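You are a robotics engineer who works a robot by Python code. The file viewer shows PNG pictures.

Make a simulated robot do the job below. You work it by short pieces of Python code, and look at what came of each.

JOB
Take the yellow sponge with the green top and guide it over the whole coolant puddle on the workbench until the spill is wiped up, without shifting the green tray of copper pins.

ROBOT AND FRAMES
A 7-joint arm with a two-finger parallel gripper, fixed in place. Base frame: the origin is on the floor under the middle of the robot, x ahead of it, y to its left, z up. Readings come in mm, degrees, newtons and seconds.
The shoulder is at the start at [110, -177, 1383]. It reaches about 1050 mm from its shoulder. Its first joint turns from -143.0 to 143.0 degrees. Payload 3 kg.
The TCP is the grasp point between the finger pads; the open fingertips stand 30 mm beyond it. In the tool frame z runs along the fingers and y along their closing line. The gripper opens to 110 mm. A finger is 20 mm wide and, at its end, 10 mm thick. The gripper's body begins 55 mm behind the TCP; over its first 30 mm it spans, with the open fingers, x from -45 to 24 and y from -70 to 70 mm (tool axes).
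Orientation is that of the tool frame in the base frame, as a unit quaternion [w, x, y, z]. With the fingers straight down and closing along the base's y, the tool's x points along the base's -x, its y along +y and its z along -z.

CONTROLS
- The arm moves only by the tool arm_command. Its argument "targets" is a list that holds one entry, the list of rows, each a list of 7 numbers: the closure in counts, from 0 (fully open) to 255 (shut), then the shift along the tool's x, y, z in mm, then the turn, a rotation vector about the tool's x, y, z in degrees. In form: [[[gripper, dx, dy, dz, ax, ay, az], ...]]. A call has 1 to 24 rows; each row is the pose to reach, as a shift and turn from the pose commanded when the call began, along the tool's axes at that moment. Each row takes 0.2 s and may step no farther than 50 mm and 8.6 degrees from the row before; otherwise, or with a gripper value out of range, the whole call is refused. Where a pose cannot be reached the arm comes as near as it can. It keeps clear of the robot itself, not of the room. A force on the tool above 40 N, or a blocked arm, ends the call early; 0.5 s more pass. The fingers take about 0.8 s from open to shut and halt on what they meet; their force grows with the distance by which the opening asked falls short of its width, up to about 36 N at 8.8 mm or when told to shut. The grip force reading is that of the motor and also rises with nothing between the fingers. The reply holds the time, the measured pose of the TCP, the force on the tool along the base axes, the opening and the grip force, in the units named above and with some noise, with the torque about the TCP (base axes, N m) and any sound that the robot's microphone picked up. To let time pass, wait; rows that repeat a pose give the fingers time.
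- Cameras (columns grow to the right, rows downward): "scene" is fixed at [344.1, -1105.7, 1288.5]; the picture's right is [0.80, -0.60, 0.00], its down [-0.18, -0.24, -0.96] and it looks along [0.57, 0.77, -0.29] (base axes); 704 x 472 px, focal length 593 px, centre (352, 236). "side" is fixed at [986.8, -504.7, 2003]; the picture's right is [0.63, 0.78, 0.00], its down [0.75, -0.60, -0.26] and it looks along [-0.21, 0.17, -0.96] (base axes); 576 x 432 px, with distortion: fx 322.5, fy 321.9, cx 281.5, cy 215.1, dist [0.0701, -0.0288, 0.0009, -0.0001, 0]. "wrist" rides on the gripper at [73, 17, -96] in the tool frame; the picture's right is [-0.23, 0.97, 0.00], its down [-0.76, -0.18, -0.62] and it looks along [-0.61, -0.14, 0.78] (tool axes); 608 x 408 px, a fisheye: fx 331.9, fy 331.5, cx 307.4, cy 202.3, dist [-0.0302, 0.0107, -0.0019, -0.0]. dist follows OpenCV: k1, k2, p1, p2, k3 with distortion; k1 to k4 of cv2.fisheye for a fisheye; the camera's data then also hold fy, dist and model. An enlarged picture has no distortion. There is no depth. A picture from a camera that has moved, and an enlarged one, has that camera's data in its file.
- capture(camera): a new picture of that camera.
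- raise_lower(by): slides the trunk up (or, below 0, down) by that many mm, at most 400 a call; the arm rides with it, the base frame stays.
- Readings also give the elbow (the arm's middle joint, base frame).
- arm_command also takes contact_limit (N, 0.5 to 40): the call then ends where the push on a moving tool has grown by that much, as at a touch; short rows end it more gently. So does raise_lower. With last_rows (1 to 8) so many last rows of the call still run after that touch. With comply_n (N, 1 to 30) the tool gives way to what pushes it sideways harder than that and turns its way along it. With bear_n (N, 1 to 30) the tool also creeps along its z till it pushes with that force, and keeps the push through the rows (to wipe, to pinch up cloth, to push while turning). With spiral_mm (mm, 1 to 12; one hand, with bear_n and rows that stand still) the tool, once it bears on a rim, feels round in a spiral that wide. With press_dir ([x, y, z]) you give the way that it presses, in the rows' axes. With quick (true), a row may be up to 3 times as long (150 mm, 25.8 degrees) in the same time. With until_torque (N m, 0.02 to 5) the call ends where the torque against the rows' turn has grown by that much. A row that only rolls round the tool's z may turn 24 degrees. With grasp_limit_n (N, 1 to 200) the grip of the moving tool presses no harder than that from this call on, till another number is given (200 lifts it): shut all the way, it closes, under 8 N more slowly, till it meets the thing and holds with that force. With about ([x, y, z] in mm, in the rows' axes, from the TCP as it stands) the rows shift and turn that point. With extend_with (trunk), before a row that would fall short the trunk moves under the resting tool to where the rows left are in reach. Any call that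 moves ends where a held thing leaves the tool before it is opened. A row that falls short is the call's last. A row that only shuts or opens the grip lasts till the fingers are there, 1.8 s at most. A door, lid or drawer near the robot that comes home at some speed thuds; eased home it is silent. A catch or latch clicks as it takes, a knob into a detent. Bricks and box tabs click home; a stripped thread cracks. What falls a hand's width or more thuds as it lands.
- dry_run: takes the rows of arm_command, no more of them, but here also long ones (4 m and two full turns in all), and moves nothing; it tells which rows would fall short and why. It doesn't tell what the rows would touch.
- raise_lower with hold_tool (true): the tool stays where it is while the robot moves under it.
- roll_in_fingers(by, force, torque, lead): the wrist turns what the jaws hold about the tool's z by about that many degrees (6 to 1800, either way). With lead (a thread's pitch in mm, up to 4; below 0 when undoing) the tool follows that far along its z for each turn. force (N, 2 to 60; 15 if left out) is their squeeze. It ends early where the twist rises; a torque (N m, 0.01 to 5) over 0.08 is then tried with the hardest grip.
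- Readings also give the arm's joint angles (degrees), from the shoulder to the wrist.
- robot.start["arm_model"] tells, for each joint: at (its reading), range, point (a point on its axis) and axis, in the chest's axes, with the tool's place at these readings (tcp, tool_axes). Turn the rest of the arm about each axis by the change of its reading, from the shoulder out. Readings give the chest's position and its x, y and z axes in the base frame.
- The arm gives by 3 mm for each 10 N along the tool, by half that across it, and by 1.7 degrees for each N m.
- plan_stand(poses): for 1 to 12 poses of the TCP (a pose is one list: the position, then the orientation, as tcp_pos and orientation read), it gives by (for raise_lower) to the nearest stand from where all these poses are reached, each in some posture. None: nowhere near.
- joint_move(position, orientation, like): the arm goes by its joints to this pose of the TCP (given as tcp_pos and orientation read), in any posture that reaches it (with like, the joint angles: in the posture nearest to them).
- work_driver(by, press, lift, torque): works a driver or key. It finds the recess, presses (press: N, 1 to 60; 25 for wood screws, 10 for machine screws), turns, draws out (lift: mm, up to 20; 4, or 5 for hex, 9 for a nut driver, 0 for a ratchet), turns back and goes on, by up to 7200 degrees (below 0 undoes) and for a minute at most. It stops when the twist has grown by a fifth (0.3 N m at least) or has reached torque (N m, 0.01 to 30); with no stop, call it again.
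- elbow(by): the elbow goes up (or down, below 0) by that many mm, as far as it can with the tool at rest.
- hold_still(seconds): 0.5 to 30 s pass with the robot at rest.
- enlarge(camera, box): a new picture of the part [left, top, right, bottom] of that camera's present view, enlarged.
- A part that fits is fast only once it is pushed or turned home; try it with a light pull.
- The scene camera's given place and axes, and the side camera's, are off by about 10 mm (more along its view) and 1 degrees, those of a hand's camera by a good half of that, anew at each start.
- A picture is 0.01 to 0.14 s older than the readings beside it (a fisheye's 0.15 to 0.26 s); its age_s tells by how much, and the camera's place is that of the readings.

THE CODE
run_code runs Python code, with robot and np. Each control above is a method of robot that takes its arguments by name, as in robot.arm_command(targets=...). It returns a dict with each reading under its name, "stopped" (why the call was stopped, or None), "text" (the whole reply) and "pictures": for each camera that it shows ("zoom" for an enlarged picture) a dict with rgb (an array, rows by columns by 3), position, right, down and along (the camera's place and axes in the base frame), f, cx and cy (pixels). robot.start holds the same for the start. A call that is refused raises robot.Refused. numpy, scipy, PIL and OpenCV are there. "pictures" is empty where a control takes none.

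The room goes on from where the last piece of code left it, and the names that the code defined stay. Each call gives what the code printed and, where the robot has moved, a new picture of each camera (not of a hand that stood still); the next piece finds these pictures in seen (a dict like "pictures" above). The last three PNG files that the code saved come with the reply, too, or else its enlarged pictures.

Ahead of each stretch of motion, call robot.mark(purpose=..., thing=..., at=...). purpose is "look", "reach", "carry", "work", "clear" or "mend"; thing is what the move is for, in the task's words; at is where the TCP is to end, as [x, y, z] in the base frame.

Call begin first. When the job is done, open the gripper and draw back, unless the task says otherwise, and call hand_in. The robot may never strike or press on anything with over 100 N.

Request:
begin()

```text
The code runs in /workdir/runs/start0.
time_s: 0.0
tcp_pos: [605.7, 190.9, 1157.4]
orientation: [0.0, 0.0, 1.0, 0.0]
force: [0.1, 0.6, 0.9]
wrist_torque: [0.01, 0.02, -0.01]
finger_gap: 110.3
grasp_force: 0.1
joint angles: [8.6, 37.4, -28.0, 4.3, 20.9, -39.4, 55.6]
elbow: [481.4, 14.2, 1356.8]
trunk travel left (down, up): [-690.0, 200.0]
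chest position: [2.3, -1.5, 1298.3]
chest axes: [[1.0, -0.0002, -0.0021], [0.0002, 1.0, 0.0004], [0.0021, -0.0004, 1.0]]
at 0 s; pictures: scene, wrist, side
```

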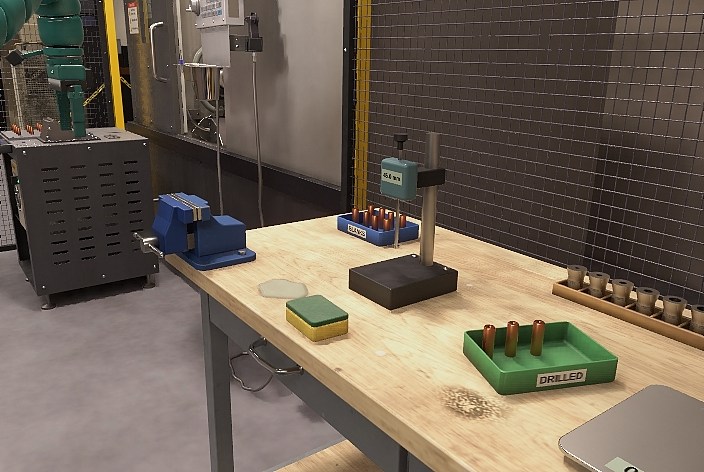

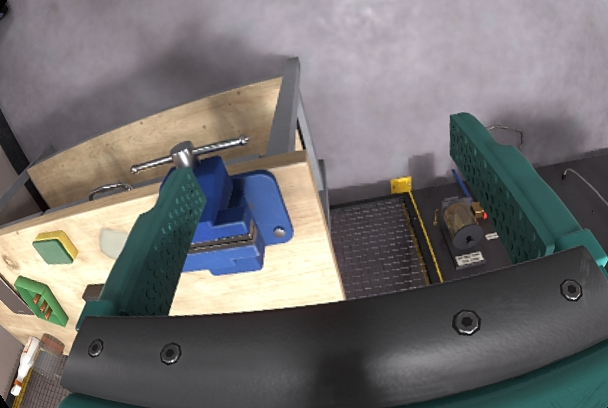

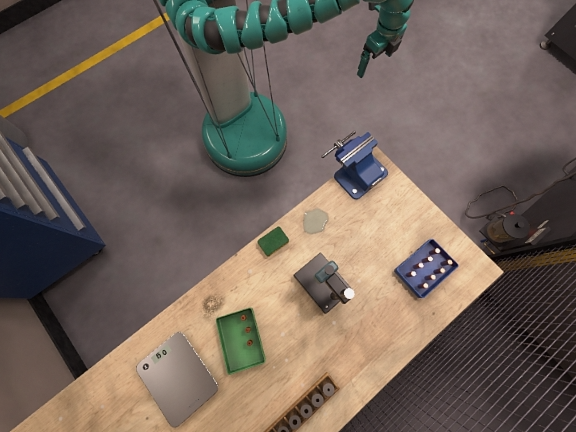

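```python
print(robot.start.keys())
for k,v in robot.start['pictures'].items():
    print(k,{a:b for a,b in v.items() if a!='rgb'})
print(robot.start['arm_model'])
from PIL import Image
e1=robot.enlarge(camera='scene',box=[240,255,370,355])
e2=robot.enlarge(camera='side',box=[245,190,345,270])
e3=robot.enlarge(camera='wrist',box=[10,200,150,300])
for e in (e1,e2,e3):
    print({a:b for a,b in e['pictures']['zoom'].items() if a!='rgb'}, e['pictures']['zoom']['rgb'].shape)
```

```text
dict_keys(['stopped', 'text', 'time_s', 'tcp_pos', 'orientation', 'force', 'wrist_torque', 'finger_gap', 'grasp_force', 'joint angles', 'elbow', 'trunk travel left (down, up)', 'chest position', 'chest axes', 'pictures', 'arm_model'])
scene {'position': array([  344.1, -1105.7,  1288.5]), 'right': array([ 0.8007, -0.5991,  0.    ]), 'down': array([-0.1762, -0.2355, -0.9558]), 'along': array([ 0.5726,  0.7652, -0.2941]), 'f': 593.3, 'cx': 352.0, 'cy': 236.0, 'age_s': 0.106}
wrist {'position': array([ 533.1,  207.2, 1253.3]), 'right': array([0.2271, 0.9739, 0.0021]), 'down': array([ 0.7618, -0.1789,  0.6226]), 'along': array([ 0.6068, -0.1398, -0.7825]), 'f': 331.9, 'cx': 307.4, 'cy': 202.3, 'fy': 331.5, 'dist': array([-0.0302,  0.0107, -0.0019, -0.    ]), 'model': 'fisheye', 'age_s': 0.244}
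side {'position': array([ 986.8, -504.7, 2003. ]), 'right': array([0.6263, 0.7796, 0.    ]), 'down': array([ 0.7519, -0.604 , -0.2644]), 'along': array([-0.2061,  0.1656, -0.9644]), 'f': 322.5, 'cx': 281.5, 'cy': 215.1, 'fy': 321.9, 'dist': array([ 0.0701, -0.0288,  0.0009, -0.0001,  0.    ]), 'model': 'radial', 'age_s': 0.091}
{'at': [8.59, 37.41, -27.99, 4.29, 20.85, -39.42, 55.58], 'range': [[-141.0, 141.0], [-24.0, 37.0], [-36.0, 36.0], [-17.0, 37.0], [-164.0, 164.0], [-39.0, 39.0], [-172.0, 172.0]], 'point': [[107.2, -176.6, 85.4], [208.8, -192.0, -68.2], [325.5, -178.7, -21.5], [478.5, 14.6, 60.3], [510.9, 61.9, 91.3], [599.9, 191.7, 56.8], [600.2, 191.7, -3.2]], 'axis': [[0.0021, -0.0004, -1.0], [-0.4479, -2.9664, 0.0003], [0.7524, -0.1138, -1.8496], [2.6977, -2.6703, 1.2617], [0.4962, 0.7262, 0.4759], [2.4746, -1.696, 0.0076], [0.0036, 0.0007, -1.0]], 'slides': [False, False, False, False, False, False, False], 'tcp': [600.6, 191.8, -138.2], 'tool_axes': [[-1.0, 0.0, -0.0036], [0.0, 1.0, 0.0007], [0.0036, 0.0007, -1.0]]}
{'position': array([  344.1, -1105.7,  1288.5]), 'right': array([ 0.8007, -0.5991,  0.    ]), 'down': array([-0.1762, -0.2355, -0.9558]), 'along': array([ 0.5726,  0.7652, -0.2941]), 'f': 2800.2, 'cx': 573.8, 'cy': -89.7, 'age_s': 0.106} (472, 704, 3)
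{'position': array([ 986.8, -504.7, 2003. ]), 'right': array([0.6263, 0.7796, 0.    ]), 'down': array([ 0.7519, -0.604 , -0.2644]), 'along': array([-0.2061,  0.1656, -0.9644]), 'f': 1755.2, 'cx': 214.9, 'cy': 136.8, 'age_s': 0.091} (435, 576, 3)
{'position': array([ 533.1,  207.2, 1253.3]), 'right': array([0.2271, 0.9739, 0.0021]), 'down': array([ 0.7618, -0.1789,  0.6226]), 'along': array([ 0.6068, -0.1398, -0.7825]), 'f': 717.0, 'cx': 978.4, 'cy': 146.4, 'age_s': 0.244} (608, 608, 3)
at 0 s; pictures: 002_zoom.png, 003_zoom.png, 004_zoom.png
```

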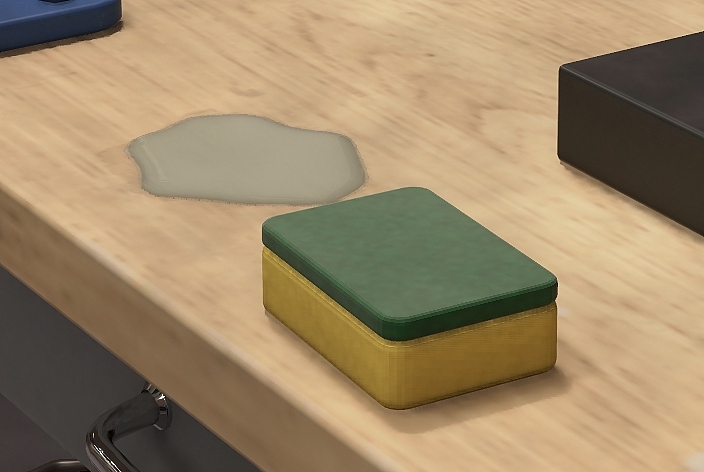

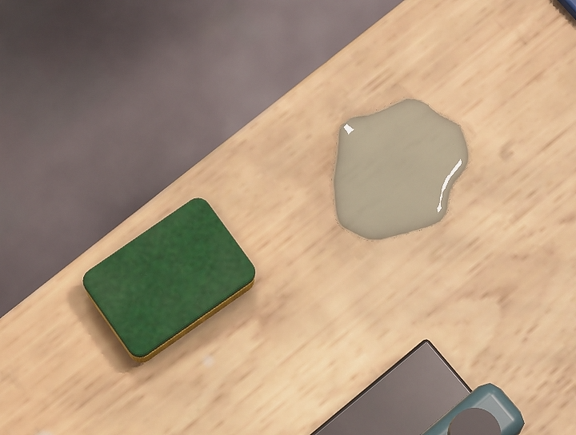

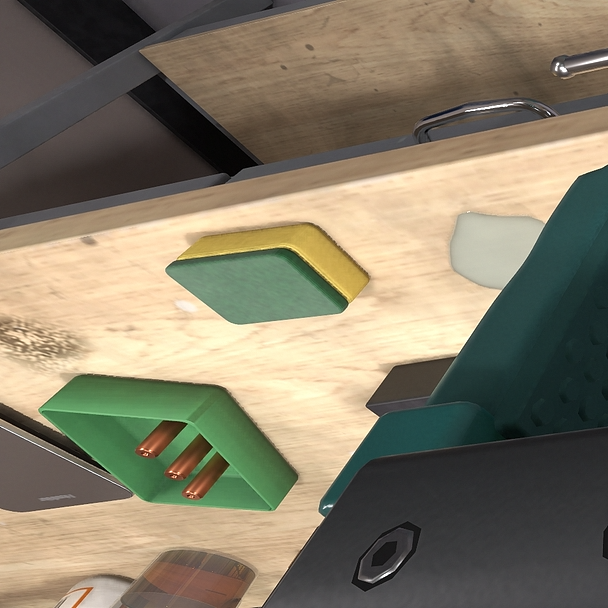

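```python
import cv2
from scipy.spatial.transform import Rotation as R
def ray(c,u,v):
    fy=c.get('fy',c['f'])
    if 'dist' in c:
        K=np.array([[c['f'],0,c['cx']],[0,fy,c['cy']],[0,0,1.]])
        p=np.array([[[u,v]]],float)
        if c['model']=='fisheye': x,y=cv2.fisheye.undistortPoints(p,K,np.array(c['dist'],float))[0,0]
        else: x,y=cv2.undistortPoints(p,K,np.array(c['dist'],float))[0,0]
    else: x,y=(u-c['cx'])/c['f'],(v-c['cy'])/fy
    d=x*np.array(c['right'])+y*np.array(c['down'])+np.array(c['along'])
    return np.array(c['position'],float),d/np.linalg.norm(d)
def tri(rays):
    A=np.zeros((3,3));b=np.zeros(3)
    for o,d in rays:
        M=np.eye(3)-np.outer(d,d);A+=M;b+=M@o
    p=np.linalg.solve(A,b)
    return p.round(1),[round(float(np.linalg.norm(np.cross(p-o,d))),1) for o,d in rays]
def onz(c,u,v,z):
    o,d=ray(c,u,v);return o+d*(z-o[2])/d[2]
def proj(c,P):
    P=np.atleast_2d(P)-c['position']
    q=np.stack([P@c['right'],P@c['down'],P@c['along']],1)
    fy=c.get('fy',c['f'])
    K=np.array([[c['f'],0,c['cx']],[0,fy,c['cy']],[0,0,1.]])
    if 'dist' in c:
        if c['model']=='fisheye': return cv2.fisheye.projectPoints(q[None],np.zeros(3),np.zeros(3),K,np.array(c['dist'],float))[0][0]
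        return cv2.projectPoints(q,np.zeros(3),np.zeros(3),K,np.array(c['dist'],float))[0][:,0]
    return np.stack([c['cx']+c['f']*q[:,0]/q[:,2],c['cy']+fy*q[:,1]/q[:,2]],1)
c1,c2,c3=[e['pictures']['zoom'] for e in (e1,e2,e3)]
S=[(255,221),(421,183),(565,281),(389,323)]
T=[(200,194),(259,275),(137,361),(79,278)]
W=[(290,247),(352,312),(230,326),(161,263)]
for s,t,w in zip(S,T,W):
    print(tri([ray(c1,*s),ray(c2,*t)]),tri([ray(c1,*s),ray(c2,*t),ray(c3,*w)]))
# puddle corner
print(tri([ray(c1,128,147),ray(c2,345,121)]))
print(tri([ray(c1,143,189),ray(c2,345,121),ray(c3,459,214)]))
for z in (900,910,920):
    print(z,onz(c1,392,412,z),onz(c1,143,189,z),onz(c2,345,121,z),onz(c3,459,214,z))
e4=robot.enlarge(camera='scene',box=[130,120,480,355])
e5=robot.enlarge(camera='side',box=[200,120,420,340])
```

```text
(array([ 777.4, -348.6,  913.2]), [0.1, 0.1]) (array([ 779. , -344.6,  908. ]), [3.1, 4.2, 4.1])
(array([ 841.6, -352.3,  912.1]), [0.0, 0.0]) (array([ 844.1, -349.4,  909.8]), [0.8, 3.8, 3.7])
(array([ 835.5, -445.4,  910.8]), [0.6, 0.6]) (array([ 836.2, -445.2,  911.3]), [1.3, 0.7, 1.4])
(array([ 771.3, -441.4,  912.7]), [1.0, 1.0]) (array([ 771.5, -439.9,  909.8]), [2.2, 2.0, 2.1])
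(array([ 792.1, -239.7,  900. ]), [4.5, 4.5])
(array([ 794.7, -236.2,  882. ]), [0.6, 2.6, 2.5])
900 [ 752.38600888 -469.61702768  900.        ] [ 775.16907669 -273.33259411  900.        ] [ 795.96261377 -242.34382753  900.        ] [ 783.52054529 -212.75680705  900.        ]
910 [ 741.8767165  -485.98981976  910.        ] [ 764.07334756 -294.75775256  910.        ] [ 797.69278047 -244.72239664  910.        ] [ 776.43250268 -200.87011565  910.        ]
920 [ 731.36742412 -502.36261184  920.        ] [ 752.97761843 -316.18291101  920.        ] [ 799.42294716 -247.10096574  920.        ] [ 769.34446008 -188.98342426  920.        ]
at 0 s; pictures: 005_zoom.png, 006_zoom.png
```

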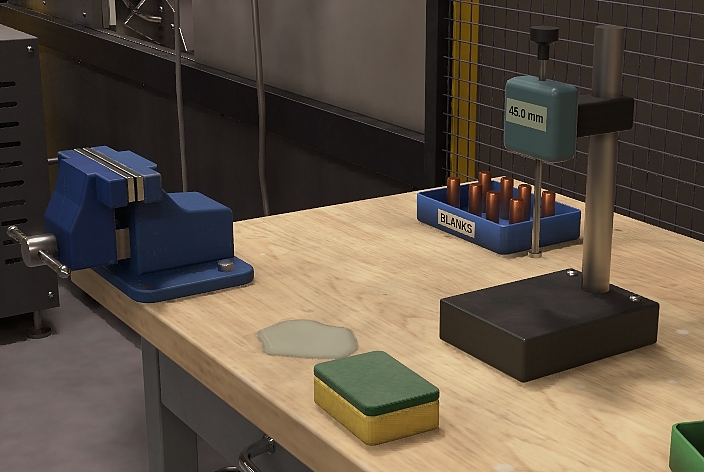

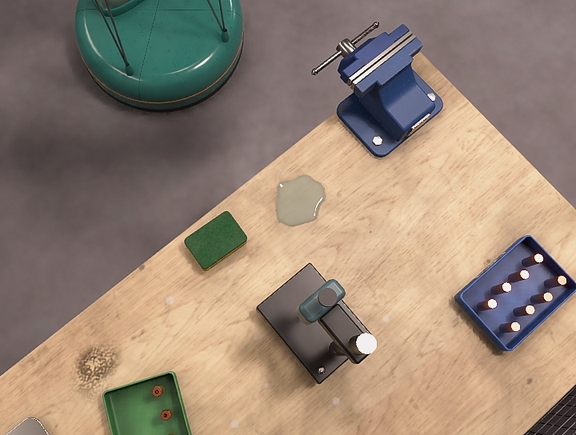

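```python
c4,c5=[e['pictures']['zoom'] for e in (e4,e5)]
# sponge height from near corner
pt=onz(c1,391,318,912)
for z in (876,880,884): print(z,proj(c1,[pt[0],pt[1],z]))
ZT=880
out2=[(345,120),(372,115),(392,104),(412,98),(436,111),(459,125),(468,146),(465,168),(451,192),(442,219),(415,231),(378,239),(352,232),(338,216),(334,180),(338,146)]
P2=np.array([onz(c2,*p,ZT) for p in out2]);print(P2.round(0)[:,:2].tolist(),P2.min(0),P2.max(0))
out1=[(128,147),(140,136),(170,127),(192,116),(240,113),(270,120),(295,128),(345,135),(360,153),(366,177),(350,193),(290,205),(220,201),(160,196),(142,187),(140,167)]
P1=np.array([onz(c1,*p,ZT) for p in out1]);print(P1.round(0)[:,:2].tolist(),P1.min(0),P1.max(0))
print('gauge base top corners')
print(tri([ray(c4,441,300),ray(c5,311,263)]),tri([ray(c4,523,338),ray(c5,257,308)]),tri([ray(c4,659,303),ray(c5,319,384)]))
print('column top',tri([ray(c4,610,27),ray(c5,366,344)]),'knob',tri([ray(c4,544,28),ray(c5,328,298)]))
print('head',tri([ray(c4,506,79),ray(c5,335,279)]),tri([ray(c4,558,90),ray(c5,298,308)]))
print('vice base',tri([ray(c4,140,294),ray(c5,335,110)]),tri([ray(c4,256,270),ray(c5,382,157)]))
print('vice jaw',tri([ray(c4,135,178),ray(c5,358,86)]), 'handle',tri([ray(c4,65,272),ray(c5,315,72)]))
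print('table edge',onz(c5,0,376,ZT),onz(c5,330,115,ZT))
print(robot.plan_stand(poses=[[806,-397,915,0,0,1,0],[830,-220,915,0,0,1,0]])['text'])
for yaw in (90,-90,45,-45):
    q=(R.from_euler('z',yaw,degrees=True)*R.from_quat([0,1,0,0])).as_quat()[[3,0,1,2]].tolist()
    print(yaw,robot.plan_stand(poses=[[806,-397,915]+q,[830,-220,915]+q])['text'])
```

```text
876 [[393.31286135 422.72370772]]
880 [[393.07111848 411.2210324 ]]
884 [[392.82872716 399.68750259]]
[[792.0, -237.0], [801.0, -221.0], [803.0, -206.0], [808.0, -192.0], [825.0, -186.0], [842.0, -180.0], [857.0, -185.0], [867.0, -197.0], [873.0, -214.0], [883.0, -231.0], [879.0, -250.0], [867.0, -272.0], [853.0, -282.0], [839.0, -283.0], [819.0, -269.0], [803.0, -252.0]] [ 791.97170504 -282.68066185  880.        ] [ 883.49805513 -180.28876499  880.        ]
[[813.0, -190.0], [822.0, -182.0], [836.0, -181.0], [849.0, -175.0], [866.0, -184.0], [872.0, -198.0], [875.0, -211.0], [887.0, -230.0], [882.0, -249.0], [871.0, -271.0], [857.0, -280.0], [834.0, -277.0], [815.0, -258.0], [799.0, -240.0], [798.0, -229.0], [807.0, -211.0]] [ 797.98858352 -280.21106356  880.        ] [ 887.26879634 -175.49239294  880.        ]
gauge base top corners
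(array([ 941.4, -297.1,  916.4]), [1.4, 1.4]) (array([ 940.6, -415.1,  918. ]), [0.9, 0.9]) (array([1098.9, -414.7,  913.3]), [0.8, 0.8])
column top (array([1076.4, -357.6, 1155.9]), [3.4, 3.4]) knob (array([1001.4, -357.6, 1160.9]), [2.8, 2.8])
head (array([ 988.5, -324.9, 1115.3]), [2.8, 2.8]) (array([ 987.3, -391. , 1115.6]), [3.7, 3.7])
vice base (array([751.6, -73.1, 897.9]), [0.3, 0.3]) (array([875.5, -67.9, 896. ]), [2.4, 2.4])
vice jaw (array([ 764.5,  -55.4, 1006. ]), [2.1, 2.1]) handle (array([682.3, -67.5, 933.5]), [1.5, 1.5])
table edge [ 756.67544972 -820.35351297  880.        ] [749.73600813 -80.16836926 880.        ]
by: None
90 by: None
-90 by: None
45 by: None
-45 by: None
at 0 s; pictures: scene, wrist, side
```

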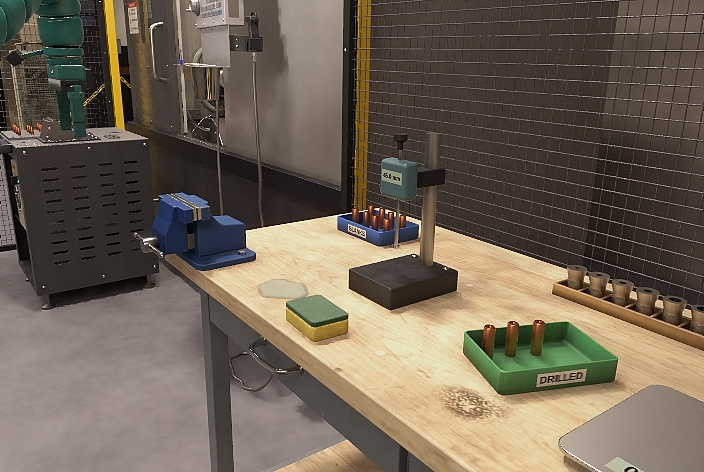

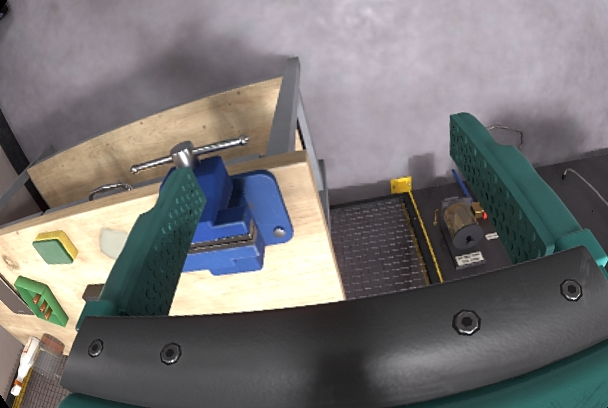

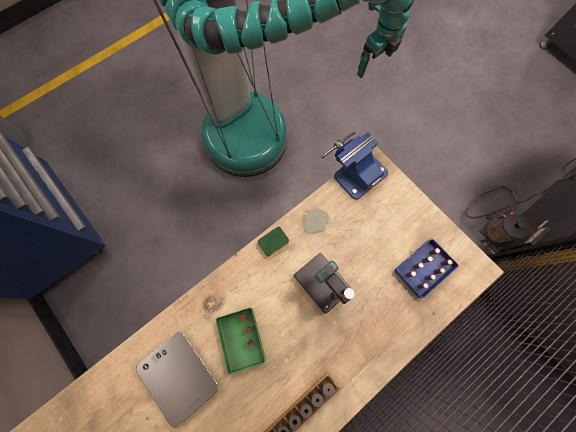

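```python
R0=R.from_quat([0,1,0,0])
def ori(yaw,lean=0,leandir=0):
    # lean: fingers point outward (toward leandir azimuth) by lean deg
    ax=np.array([np.sin(np.radians(leandir)),-np.cos(np.radians(leandir)),0])
    return R.from_rotvec(ax*np.radians(lean))*R.from_euler('z',yaw,degrees=True)*R0
def Q(r): return r.as_quat()[[3,0,1,2]].tolist()
def RQ(q): return R.from_quat(np.array(q)[[1,2,3,0]])
for p in ([806,-397,915],[806,-397,1000],[840,-230,915],[865,-230,915],[810,-230,915]):
    for yaw in (0,87,-93):
        print(p,yaw,[ (l,robot.plan_stand(poses=[p+Q(ori(yaw,l))]).get('by')) for l in (0,5,10,20,30)])
```

```text
[806, -397, 915] 0 [(0, None), (5, None), (10, -200.0), (20, -100.0), (30, -100.0)]
[806, -397, 915] 87 [(0, None), (5, None), (10, -200.0), (20, -100.0), (30, -100.0)]
[806, -397, 915] -93 [(0, None), (5, None), (10, -200.0), (20, -100.0), (30, -100.0)]
[806, -397, 1000] 0 [(0, None), (5, None), (10, -100.0), (20, -100.0), (30, 0.0)]
[806, -397, 1000] 87 [(0, None), (5, None), (10, -100.0), (20, -100.0), (30, 0.0)]
[806, -397, 1000] -93 [(0, None), (5, None), (10, -100.0), (20, -100.0), (30, 0.0)]
[840, -230, 915] 0 [(0, None), (5, None), (10, -200.0), (20, -100.0), (30, -100.0)]
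[840, -230, 915] 87 [(0, None), (5, None), (10, -200.0), (20, -100.0), (30, -100.0)]
[840, -230, 915] -93 [(0, None), (5, None), (10, -200.0), (20, -100.0), (30, -100.0)]
[865, -230, 915] 0 [(0, None), (5, None), (10, None), (20, -200.0), (30, -100.0)]
[865, -230, 915] 87 [(0, None), (5, None), (10, None), (20, -200.0), (30, -100.0)]
[865, -230, 915] -93 [(0, None), (5, None), (10, None), (20, -200.0), (30, -100.0)]
[810, -230, 915] 0 [(0, None), (5, -200.0), (10, -100.0), (20, -100.0), (30, 0.0)]
[810, -230, 915] 87 [(0, None), (5, -200.0), (10, -100.0), (20, -100.0), (30, 0.0)]
[810, -230, 915] -93 [(0, None), (5, -200.0), (10, -100.0), (20, -100.0), (30, 0.0)]
at 0 s; pictures: scene, wrist, side
```

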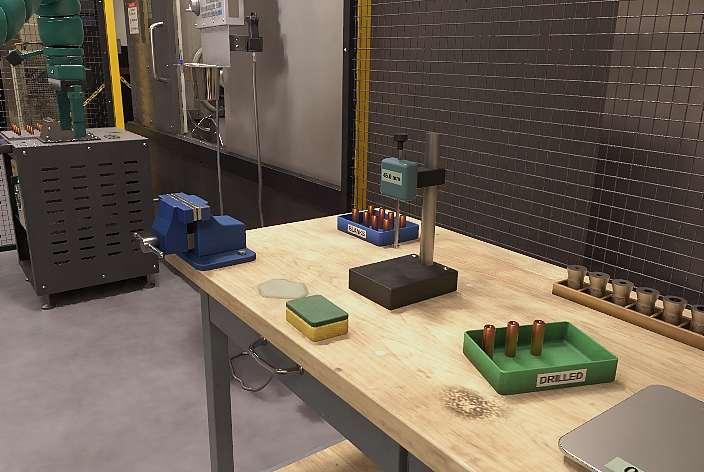

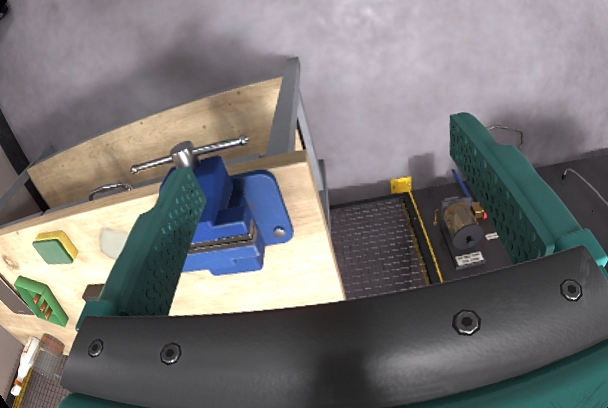

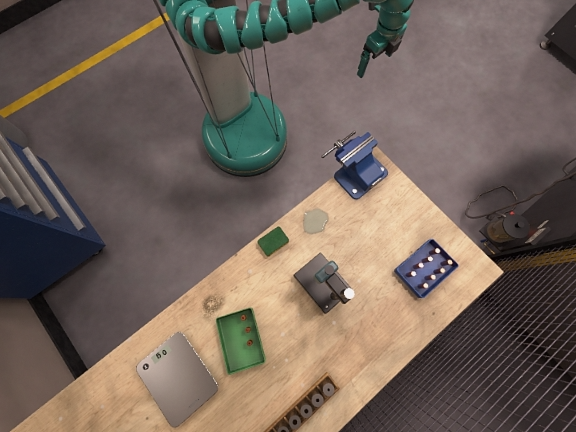

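```python
from scipy.spatial.transform import Slerp
YAW=-3.6
def gori(lean,yaw=None):
    yaw=YAW if yaw is None else yaw
    return ori(yaw,lean,yaw)
def rows_from(p0,r0,poses,g):
    out=[]
    for i,(p,r) in enumerate(poses):
        gi=g[i] if hasattr(g,'__len__') else g
        out.append([float(gi)]+r0.inv().apply(np.array(p,float)-p0).tolist()+(r0.inv()*r).as_rotvec(degrees=True).tolist())
    return out
p0=np.array(robot.start['tcp_pos']);r0=RQ(robot.start['orientation'])
for lean in (20,25,30):
  for drop in (160,190):
    r=gori(lean);o=np.array([0,0,drop])
    pts=[[765,-395,995],[798,-397,918],[805,-190,915],[865,-190,915],[865,-290,915],[800,-290,915],[865,-230,980]]
    d=robot.dry_run(targets=[rows_from(p0,r0,[(np.array(p)+o,r) for p in pts],0)])
    print(lean,drop,d['text'])
```

```text
20 160 would fall short: row 1, 2, 3 (row 1: joint 2, 6 at its end (1 is at the shoulder); short by 572.0 mm and 19.0 degrees; another posture of the arm reaches the last pose; with extend_with the robot looks for a place from which the rows are in reach)
20 190 would fall short: row 1, 2, 3 (row 1: joint 2, 6 at its end (1 is at the shoulder); short by 585.0 mm and 20.0 degrees; another posture of the arm reaches the last pose; with extend_with the robot looks for a place from which the rows are in reach)
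25 160 would fall short: row 1, 2, 3 (row 1: joint 2, 6 at its end (1 is at the shoulder); short by 549.0 mm and 22.0 degrees; another posture of the arm reaches the last pose; with extend_with the robot looks for a place from which the rows are in reach)
25 190 would fall short: row 1, 2, 3 (row 1: joint 2, 6 at its end (1 is at the shoulder); short by 585.0 mm and 24.0 degrees; another posture of the arm reaches the last pose; with extend_with the robot looks for a place from which the rows are in reach)
30 160 would fall short: row 1, 2, 3, 4, 5, 6, 7 (row 1: joint 2, 3, 6 at its end (1 is at the shoulder); short by 515.0 mm and 25.0 degrees; another posture of the arm reaches the last pose; with extend_with the robot looks for a place from which the rows are in reach)
30 190 would fall short: row 1, 2, 3 (row 1: joint 2, 6 at its end (1 is at the shoulder); short by 573.0 mm and 29.0 degrees; another posture of the arm reaches the last pose; with extend_with the robot looks for a place from which the rows are in reach)
at 0 s; pictures: scene, wrist, side
```

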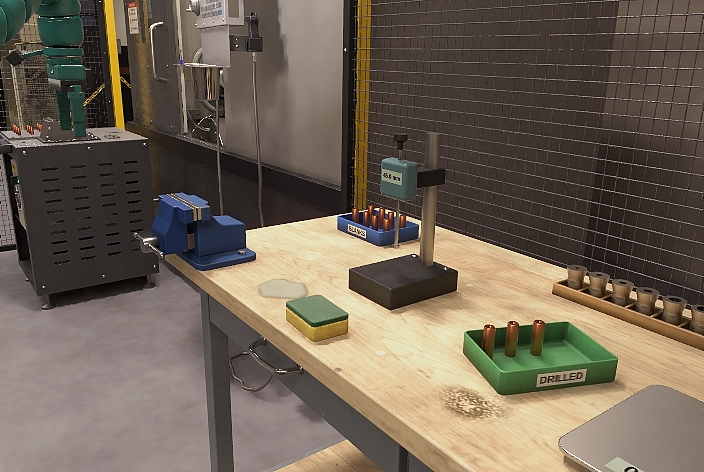

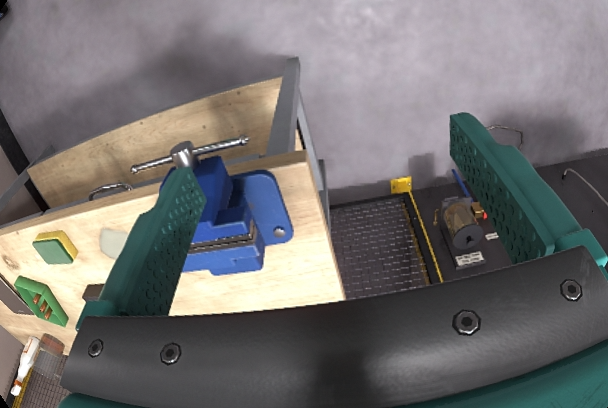

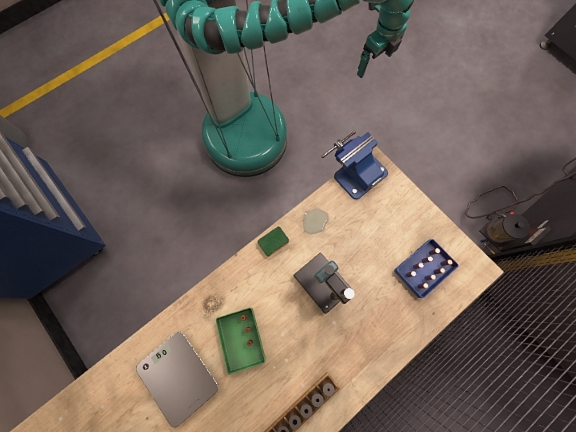

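```python
from scipy.optimize import least_squares
M=robot.start['arm_model']
at=np.array(M['at']);rng=np.array(M['range']);PT=np.array(M['point']);AX=np.array(M['axis'])
chest0=np.array(robot.start['chest position']);CA=np.array(robot.start['chest axes']).T
def fk(q,drop=0,all_=False):
    Rm=np.eye(3);t=np.zeros(3);pts=[]
    for i in range(7):
        pts.append(Rm@PT[i]+t)
        Ri=R.from_rotvec(AX[i]*np.radians(q[i]-at[i])).as_matrix()
        t=t+Rm@(PT[i]-Ri@PT[i]);Rm=Rm@Ri
    p=Rm@np.array(M['tcp'])+t
    c=chest0-[0,0,drop]
    r=R.from_matrix(CA@Rm@np.array(M['tool_axes']).T)
    if all_: return np.array([CA@x+c for x in pts+[p]])
    return CA@p+c,r
mid=rng.mean(1);half=(rng[:,1]-rng[:,0])/2
def ik(p,r,drop,q0,w=1.0):
    def f(q):
        a,b=fk(q,drop)
        return np.r_[a-p,(b*r.inv()).as_rotvec(degrees=True)*5,w*((q-mid)/half)**3]
    s=least_squares(f,np.clip(q0,rng[:,0]+.01,rng[:,1]-.01),bounds=(rng[:,0],rng[:,1]))
    return s.x,np.linalg.norm(s.fun[:6])
print(fk(at,0,True).round())
rs=np.random.RandomState(0)
for lean in (25,):
  for drop in (130,190):
    for p in ([765,-395,995],[798,-397,918],[865,-190,915],[800,-230,915]):
        sols=[]
        for k in range(10):
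            q,e=ik(np.array(p,float),gori(lean),drop,at if k==0 else mid+half*rs.uniform(-.8,.8,7))
            if e<2 and not any(np.abs(q-s).max()<5 for s in sols): sols.append(q)
        print(lean,drop,p)
        for s in sols: print('    ',s.round(),fk(s,drop,True)[[1,2,3,5]].round().tolist())
```

```text
[[ 110. -178. 1383.]
 [ 211. -194. 1230.]
 [ 328. -180. 1276.]
 [ 481.   13. 1358.]
 [ 513.   60. 1389.]
 [ 602.  190. 1354.]
 [ 603.  190. 1294.]
 [ 603.  190. 1159.]]
25 130 [765, -395, 995]
     [ 70.  35. -32.   5.  12. -30.   4.] [[145.0, -274.0, 1100.0], [215.0, -376.0, 1129.0], [468.0, -389.0, 1183.0], [683.0, -390.0, 1172.0]]
     [-14.  34.  27.   5.   6. -32. -36.] [[209.0, -154.0, 1100.0], [319.0, -96.0, 1123.0], [509.0, -264.0, 1181.0], [683.0, -390.0, 1172.0]]
     [  -8.   27.   21.    2. -160.   23.  147.] [[211.0, -164.0, 1100.0], [326.0, -117.0, 1078.0], [541.0, -263.0, 1073.0], [683.0, -390.0, 1172.0]]
25 130 [798, -397, 918]
     [ 56.  32. -25.   2.   6. -25.  -2.] [[167.0, -263.0, 1100.0], [260.0, -347.0, 1115.0], [513.0, -373.0, 1164.0], [716.0, -392.0, 1095.0]]
     [ -5.  31.  21.   4.  12. -28. -33.] [[212.0, -170.0, 1100.0], [331.0, -129.0, 1105.0], [536.0, -285.0, 1142.0], [716.0, -392.0, 1095.0]]
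25 130 [865, -190, 915]
     [ 29.  30. -20.   4.  -5. -28.  14.] [[199.0, -227.0, 1100.0], [322.0, -260.0, 1103.0], [575.0, -213.0, 1137.0], [783.0, -185.0, 1092.0]]
     [-13.  30.  13.   5.   3. -28.  -8.] [[209.0, -154.0, 1100.0], [322.0, -96.0, 1100.0], [574.0, -148.0, 1128.0], [783.0, -185.0, 1092.0]]
25 130 [800, -230, 915]
     [ 35.  36. -21.  -5.   8. -19.  10.] [[194.0, -237.0, 1100.0], [307.0, -278.0, 1137.0], [548.0, -232.0, 1223.0], [718.0, -225.0, 1092.0]]
     [  50.   21.  -30.    1.  150.   19. -163.] [[176.0, -257.0, 1100.0], [270.0, -321.0, 1046.0], [524.0, -275.0, 1015.0], [718.0, -225.0, 1092.0]]
     [-28.  32.  26.   2.   5. -26. -21.] [[200.0, -130.0, 1100.0], [293.0, -45.0, 1111.0], [526.0, -153.0, 1155.0], [718.0, -225.0, 1092.0]]
     [ -29.   24.   24.   -1. -157.   17.  157.] [[199.0, -129.0, 1100.0], [287.0, -45.0, 1064.0], [531.0, -131.0, 1042.0], [718.0, -225.0, 1092.0]]
25 190 [765, -395, 995]
     [ 68.  35. -30.   9.  14. -35.   5.] [[148.0, -273.0, 1040.0], [221.0, -372.0, 1070.0], [472.0, -395.0, 1130.0], [683.0, -390.0, 1172.0]]
25 190 [798, -397, 918]
     [ 60.  33. -27.   5.   8. -30.   0.] [[161.0, -267.0, 1040.0], [249.0, -356.0, 1059.0], [502.0, -379.0, 1111.0], [716.0, -392.0, 1095.0]]
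     [ -5.  33.  21.   5.   8. -31. -31.] [[212.0, -169.0, 1040.0], [330.0, -127.0, 1056.0], [533.0, -280.0, 1110.0], [716.0, -392.0, 1095.0]]
     [  -3.   28.   17.   -1. -163.   20.  148.] [[212.0, -173.0, 1040.0], [332.0, -136.0, 1024.0], [556.0, -267.0, 1025.0], [716.0, -392.0, 1095.0]]
25 190 [865, -190, 915]
     [ 29.  32. -19.   5.  -2. -30.  13.] [[199.0, -228.0, 1040.0], [320.0, -261.0, 1054.0], [571.0, -216.0, 1105.0], [783.0, -185.0, 1092.0]]
     [-13.  32.  12.   5.   1. -30.  -7.] [[210.0, -156.0, 1040.0], [322.0, -99.0, 1051.0], [572.0, -147.0, 1103.0], [783.0, -185.0, 1092.0]]
25 190 [800, -230, 915]
     [ 51.  36. -32.   2.   9. -27.  18.] [[173.0, -258.0, 1040.0], [270.0, -330.0, 1078.0], [513.0, -266.0, 1142.0], [718.0, -225.0, 1092.0]]
     [-30.  33.  27.   5.   2. -30. -21.] [[198.0, -127.0, 1040.0], [288.0, -39.0, 1057.0], [519.0, -145.0, 1108.0], [718.0, -225.0, 1092.0]]
     [ -26.   26.   23.    1. -163.   21.  161.] [[202.0, -134.0, 1040.0], [297.0, -54.0, 1013.0], [540.0, -143.0, 1003.0], [718.0, -225.0, 1092.0]]
at 0 s; pictures: none, as the robot has not moved
```

```python
LEAN=20
rg=gori(LEAN)
SH=np.array([110,-177.])
def arc(p0,r0,p1,r1,n,bulge=15):
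    w0=p0-195*r0.apply([0,0,1]);w1=p1-195*r1.apply([0,0,1])
    pol=lambda w:np.array([np.hypot(*(w[:2]-SH)),np.arctan2(w[1]-SH[1],w[0]-SH[0]),w[2]])
    a,b=pol(w0),pol(w1);sl=Slerp([0,1],R.concatenate([r0,r1]));out=[]
    v=np.minimum(1,np.minimum(np.arange(1,n+1),np.arange(n,0,-1))/3);ss=np.cumsum(v)/v.sum()
    for s in ss:
        s=min(s,1);c=a+(b-a)*s;c[0]+=bulge*np.sin(np.pi*s);r=sl(s)
        out.append((np.array([SH[0]+c[0]*np.cos(c[1]),SH[1]+c[0]*np.sin(c[1]),c[2]])+195*r.apply([0,0,1]),r))
    return out
G=np.array([800,-396.5,918.]);zt=rg.apply([0,0,1]);PRE=G-75*zt;print(PRE)
for drop in (130,160):
    o=np.array([0,0,drop])
    path=arc(p0,r0,PRE+o,rg,18)
    print(np.array([p for p,_ in path]).round().tolist(), max(np.linalg.norm(path[i+1][0]-path[i][0]) for i in range(17)))
    pts=[G,[805,-300,930],[805,-190,914],[865,-190,914],[865,-290,914],[800,-397,960]]
    d=robot.dry_run(targets=[rows_from(p0,r0,path+[(np.array(p)+o,rg) for p in pts],0)])
    print(drop,d['text'])
```

```text
[ 774.39910665 -394.88932831  988.47694656]
[[616.0, 181.0, 1156.0], [635.0, 162.0, 1154.0], [662.0, 131.0, 1151.0], [688.0, 99.0, 1148.0], [711.0, 65.0, 1145.0], [732.0, 29.0, 1143.0], [750.0, -8.0, 1140.0], [765.0, -46.0, 1137.0], [778.0, -84.0, 1135.0], [788.0, -124.0, 1133.0], [794.0, -163.0, 1130.0], [798.0, -203.0, 1128.0], [798.0, -242.0, 1126.0], [796.0, -282.0, 1124.0], [791.0, -320.0, 1122.0], [784.0, -358.0, 1120.0], [778.0, -383.0, 1119.0], [774.0, -395.0, 1118.0]] 41.37425154467837
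130 every row is in reach
[[616.0, 181.0, 1157.0], [635.0, 162.0, 1156.0], [662.0, 131.0, 1155.0], [688.0, 99.0, 1154.0], [711.0, 65.0, 1153.0], [732.0, 29.0, 1152.0], [750.0, -8.0, 1151.0], [765.0, -46.0, 1151.0], [778.0, -84.0, 1150.0], [788.0, -124.0, 1150.0], [794.0, -163.0, 1149.0], [798.0, -203.0, 1149.0], [798.0, -242.0, 1149.0], [796.0, -282.0, 1148.0], [791.0, -320.0, 1148.0], [784.0, -358.0, 1148.0], [778.0, -383.0, 1148.0], [774.0, -395.0, 1148.0]] 41.28295954636223
160 every row is in reach
at 0 s; pictures: scene, wrist, side
```

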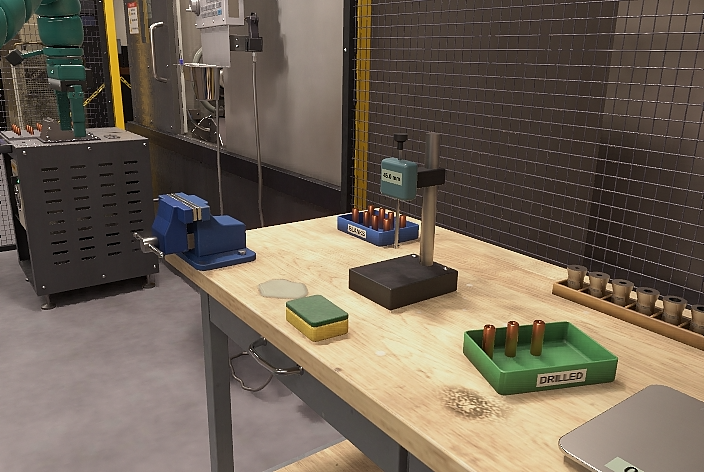

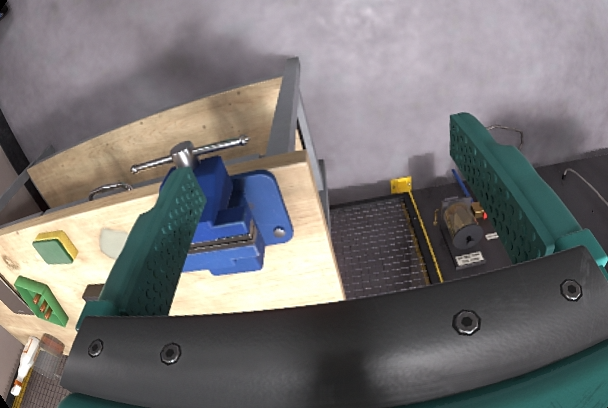

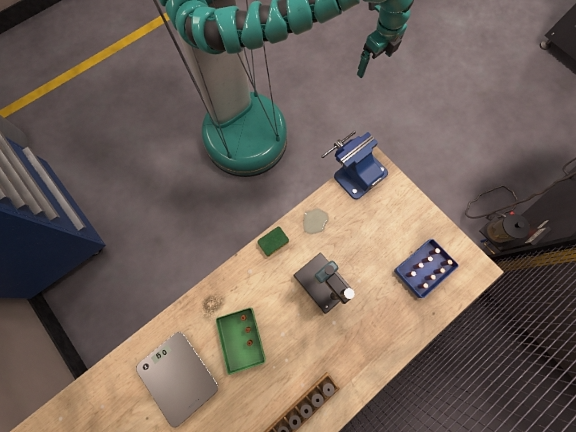

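```python
DROP=150
robot.mark(purpose='reach',thing='yellow sponge with the green top',at=G.tolist())
path=arc(p0,r0,PRE+[0,0,DROP],rg,18)
a=robot.arm_command(targets=[rows_from(p0,r0,path,0)])
print(a['text'])
hi=a
if not a['stopped']:
    whi=robot.capture(camera='wrist')['pictures']['wrist']
    a=robot.raise_lower(by=-DROP);print(a['text'])
    Image.fromarray(whi['rgb']).save('whi.png')
```

```text
time_s: 4.2
tcp_pos: [774.8, -395.1, 1135.1]
orientation: [0.173, 0.031, 0.984, -0.006]
force: [-0.5, 0.7, 0.5]
wrist_torque: [0.0, 0.0, 0.03]
finger_gap: 110.3
grasp_force: 0.1
joint angles: [62.3, 31.7, -28.1, 7.8, 5.0, -34.6, 0.2]
elbow: [486.4, -372.8, 1292.3]
joints allow a turn about the tool's z of: [170.0, -170.0]
trunk travel left (down, up): [-690.0, 200.0]
chest position: [3.4, -3.2, 1300.9]
chest axes: [[1.0, -0.0001, -0.002], [0.0001, 1.0, 0.0024], [0.002, -0.0024, 1.0]]
time_s: 6.4
tcp_pos: [774.9, -395.2, 988.2]
orientation: [0.173, 0.031, 0.984, -0.006]
force: [0.3, -0.6, 0.3]
wrist_torque: [-0.02, 0.0, -0.01]
finger_gap: 110.3
grasp_force: 0.0
joint angles: [62.7, 31.9, -28.3, 7.6, 5.5, -34.5, 0.4]
elbow: [485.5, -378.7, 1146.7]
trunk travel left (down, up): [-540.0, 350.0]
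chest position: [0.7, -3.9, 1149.0]
chest axes: [[1.0, 0.0, -0.002], [0.0, 1.0, 0.0023], [0.002, -0.0023, 1.0]]
at 6 s; pictures: scene, wrist, side, whi.png
```

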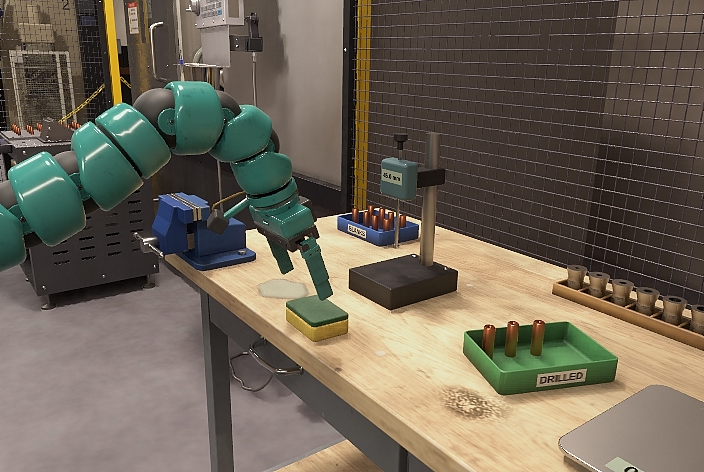

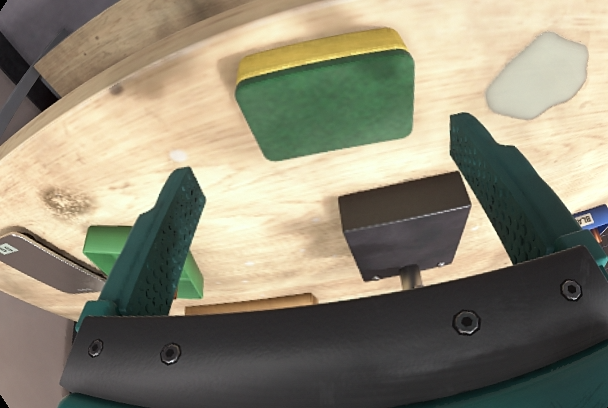

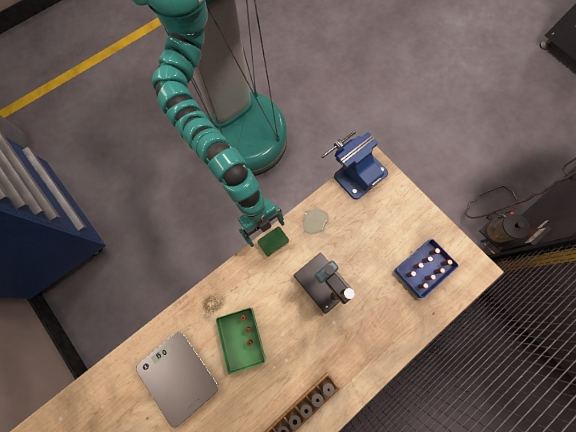

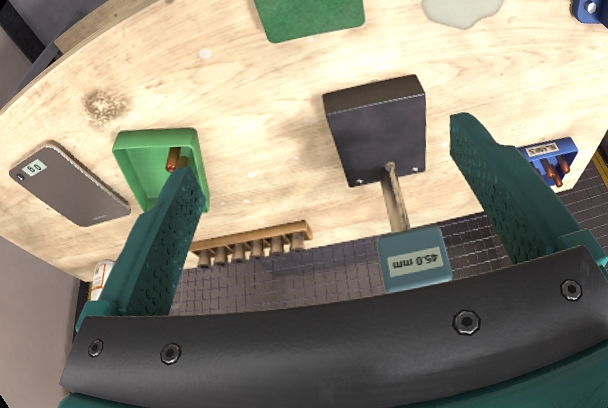

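```python
wpre=seen['wrist']
z1=robot.enlarge(camera='wrist',box=[160,5,500,235])['pictures']['zoom']
z2=robot.enlarge(camera='scene',box=[230,225,400,345])['pictures']['zoom']
z3=robot.enlarge(camera='side',box=[225,190,335,270])['pictures']['zoom']
tp=np.array(a['tcp_pos']);tr=RQ(a['orientation'])
def overlay(c,polys,name,scale=1.5):
    im=cv2.resize(np.ascontiguousarray(c['rgb']),None,fx=scale,fy=scale,interpolation=cv2.INTER_CUBIC)
    for P,col in polys:
        uv=proj(c,np.array(P,float))*scale
        cv2.polylines(im,[np.int32(uv*16)],True,col,1,cv2.LINE_AA,4)
    Image.fromarray(im).save(name)
SP=np.array([[777.4,-348.6,912],[841.6,-352.3,912],[835.5,-445.4,912],[771.3,-441.4,912]])
def fing(tp,tr,gap=110.3):
    return [(tp+tr.apply([[-10,s*gap/2,30],[10,s*gap/2,30],[10,s*(gap/2+10),30],[-10,s*(gap/2+10),30]]),(255,0,255)) for s in (1,-1)]+[(tp+tr.apply([[-10,s*gap/2,30],[10,s*gap/2,30],[10,s*(gap/2),-20],[-10,s*(gap/2),-20]]),(255,255,0)) for s in (1,-1)]
for c,n in ((z1,'o1.png'),(z2,'o2.png'),(z3,'o3.png')):
    overlay(c,[(SP,(255,0,0)),(SP-[0,0,32],(0,0,255)),(P2,(255,0,0))]+fing(tp,tr),n)
```

```text
at 6 s; pictures: o1.png, o2.png, o3.png
```

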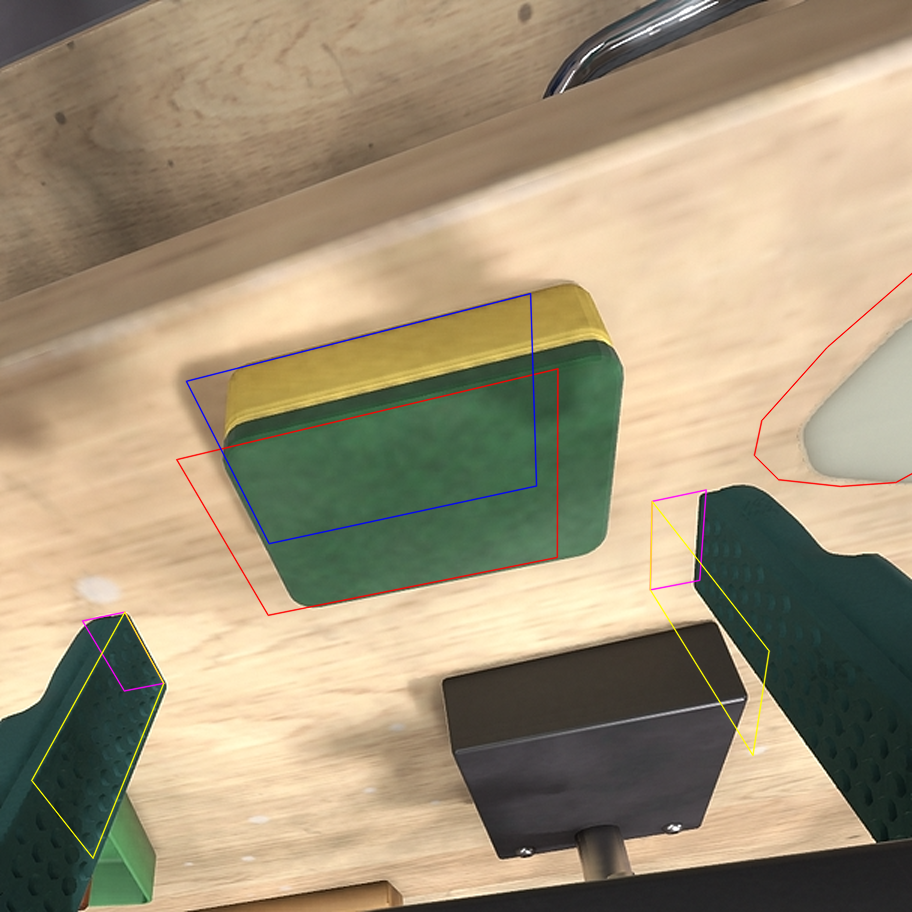

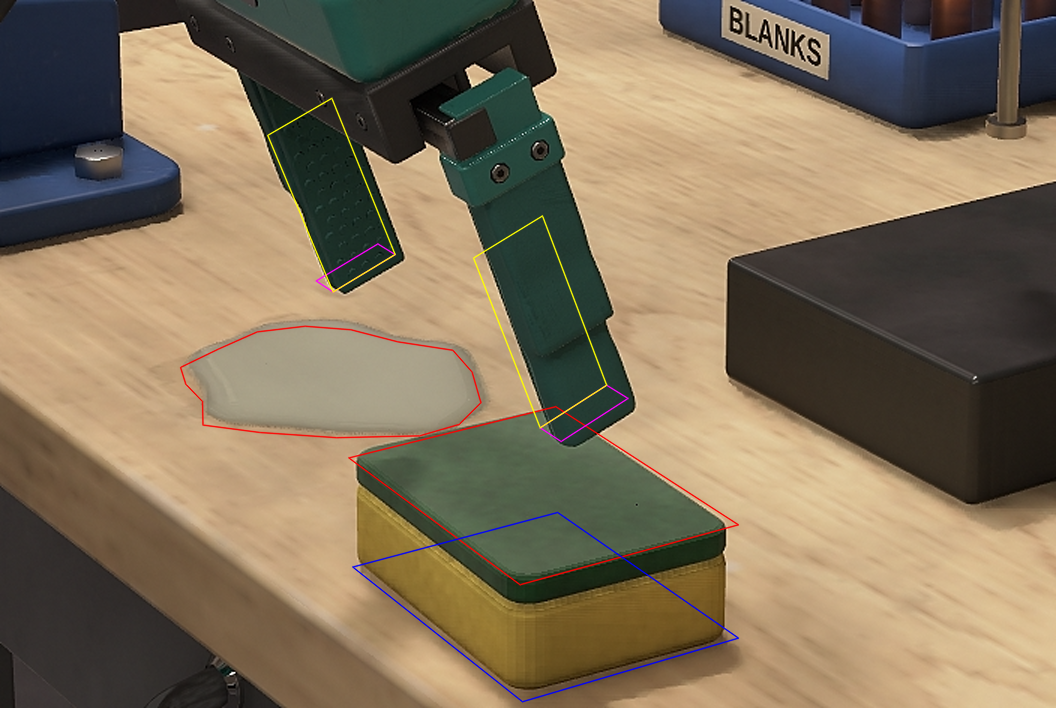

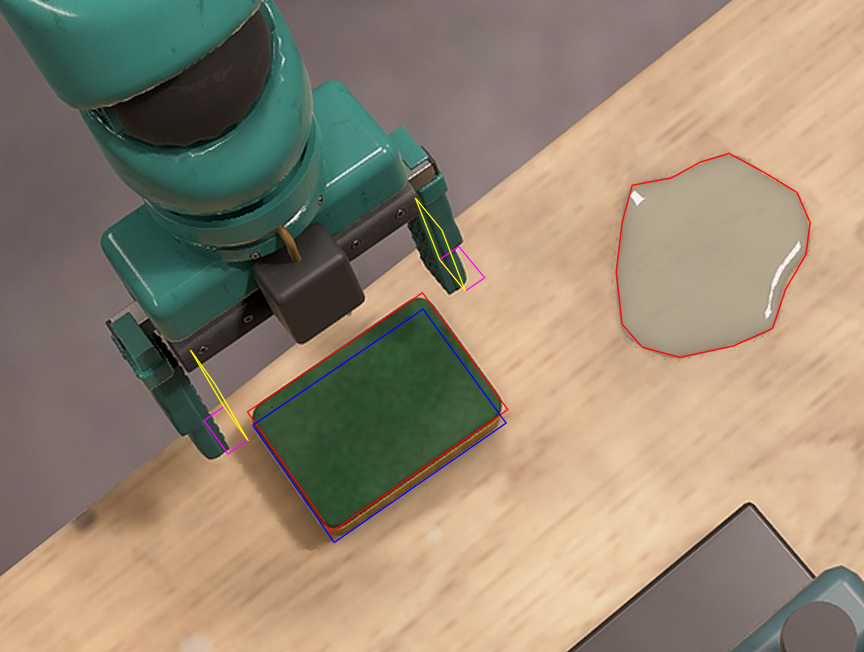

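```python
def adj(c,d):
    B=np.stack([c['right'],c['down'],c['along']],1)
    return dict(c,position=np.array(c['position'])+d[0],**dict(zip(('right','down','along'),(d[1].as_matrix()@B).T)))
def cam(c,kind,x,rt=None):
    i={'scene':0,'side':6,'wrist':12}[kind]
    t,w=x[i:i+3],x[i+3:i+6]
    if kind=='wrist': t,w=rt.apply(t),rt.apply(w)
    return adj(c,(t,R.from_rotvec(w,degrees=True)))
def rect(cx,cy,yaw,Wd,L,z):
    return R.from_euler('z',yaw,degrees=True).apply([[-Wd/2,L/2,0],[Wd/2,L/2,0],[Wd/2,-L/2,0],[-Wd/2,-L/2,0]])+[cx,cy,z]
def ld(uv,i,j,pts):
    d=uv[j]-uv[i];n=np.array([-d[1],d[0]])/np.linalg.norm(d);return (np.array(pts)-uv[i])@n
rhi=RQ(hi['orientation'])
def res(x):
    r=[x[0:3]/8,x[3:6]/.7,x[6:9]/8,x[9:12]/.7,x[12:15]/5,x[15:18]/.45]
    sp=rect(*x[18:24]);gb=rect(*x[24:30]);zt_=x[30];gbb=gb.copy();gbb[:,2]=zt_
    Wc=cam(z1,'wrist',x,tr);Sc=cam(z2,'scene',x);Dc=cam(z3,'side',x)
    F=lambda l:tp+tr.apply(l)
    g=55.15
    def add(c,P,uv,s=1.5,sig=1.5): r.append(((proj(c,P)-np.array(uv)/s)/sig).ravel())
    add(Wc,F([[10,-g,30],[-10,-g,30],[10,g,30],[-10,g,30]]),[(124,613),(166,686),(700,492),(694,584)],sig=2)
    add(Sc,F([[10,g,30],[-10,g,30],[10,-g-10,30],[-10,-g-10,30]]),[(342,296),(406,260),(569,450),(637,408)],sig=3)
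    add(Dc,F([[-10,g,30],[-10,g+10,30],[-10,-g,30],[-10,-g-10,30]]),[(449,295),(468,284),(229,450),(211,462)],sig=2)
    uv=proj(Wc,sp)*1.5
    r+= [ld(uv,3,0,[(240,444),(600,356)])/4,ld(uv,0,1,[(622,385),(608,535)])/4,ld(uv,1,2,[(310,606),(590,555)])/4,ld(uv,2,3,[(226,460),(288,592)])/4]
    add(cam(c1,'scene',x),sp,S,1,3);add(cam(c2,'side',x),sp,T,1,1.5)
    add(Wc,gb,[(746,699),(697,829),(500,858),(457,753)]);add(Wc,gbb[[0,3]],[(717,621),(442,680)])
    add(Sc,gb[[0,3]],[(728,260),(975,379)],sig=2);add(Sc,gbb[[0,3]],[(727,378),(973,505)],sig=2)
    add(cam(c4,'scene',x),gb[[2]],[(659,303)],1);add(cam(c5,'side',x),gb[[0,3,2]],[(311,263),(257,308),(319,384)],1,1)
    Hc=cam(whi,'wrist',x,rhi)
    add(Hc,gb,[(426,94),(425,172),(348,187),(327,113)],1,1.5)
    return np.concatenate(r)
x0=np.r_[np.zeros(18),806,-397,-3.6,65,93,912,1020,-356,0,160,118,916,880]
s=least_squares(res,x0);X=s.x
np.set_printoptions(suppress=True,precision=2,linewidth=160)
print(X[:18]);print('sponge',X[18:24]);print('gauge',X[24:30],X[30]);print(np.sqrt(np.diag(np.linalg.inv(s.jac.T@s.jac)))[18:]);print(s.fun.round(1))
ZT=X[30];SP=rect(*X[18:24]);SB=SP.copy();SB[:,2]=ZT
P2=np.array([onz(cam(c2,'side',X),*p,ZT) for p in out2]);P1=np.array([onz(cam(c1,'scene',X),*p,ZT) for p in out1])
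print(P2.min(0),P2.max(0),P1.min(0),P1.max(0))
for c,n in ((cam(z1,'wrist',X,tr),'o1.png'),(cam(z2,'scene',X),'o2.png'),(cam(z3,'side',X),'o3.png')):
    overlay(c,[(SP,(255,0,0)),(SB,(0,0,255)),(P2,(255,0,0))]+fing(tp,tr),n)
```

```text
[-0.38  4.39 -2.48 -0.21 -0.69  0.24 -0.89  2.45 -3.94  0.19 -0.06 -0.58 -4.56 -4.78  8.94  0.28 -0.01 -0.08]
sponge [ 808.66 -389.66   -3.96   63.83   93.18  911.68]
gauge [1021.13 -351.02   -0.4   156.64  117.37  918.26] 880.0893231357378
[0.58 0.49 0.41 0.69 0.75 0.69 1.43 1.11 0.32 1.37 0.79 1.07 1.13]
[-0.   0.5 -0.3 -0.3 -1.   0.3 -0.1  0.3 -0.5  0.3 -0.1 -0.8 -0.9 -1.   1.8  0.6 -0.  -0.2  0.5 -1.   0.3  0.1 -0.3 -0.2 -0.4  1.3 -0.3  0.3 -0.6  0.1  0.
 -0.  -0.  -0.1 -0.4  0.5 -0.3 -0.3  0.6 -0.5 -0.1  0.2  1.  -0.1  0.4 -0.2  0.8  0.   0.7 -0.4  0.2  0.1 -0.   0.3 -0.2 -0.5  0.5  0.2  0.2  0.3 -0.1 -0.
  0.  -0.3  0.1 -0.1  1.1 -0.2  0.9 -0.4 -0.3  0.3 -0.8  0.  -0.4  0.3  1.  -0.8  0.5  0.1  0.1  0.1  0.4 -0.5 -0.6 -0.1 -0.1 -0.1 -0.3  0.5  0.2 -0.3  0.1
  0.3 -1.  -0.2 -0.8 -0.3  0.4  0.2 -1.2  1.1]
[ 795.59 -275.81  880.09] [ 886.89 -173.66  880.09] [ 798.56 -273.86  880.09] [ 889.22 -170.11  880.09]
at 6 s; pictures: o1.png, o2.png, o3.png
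```

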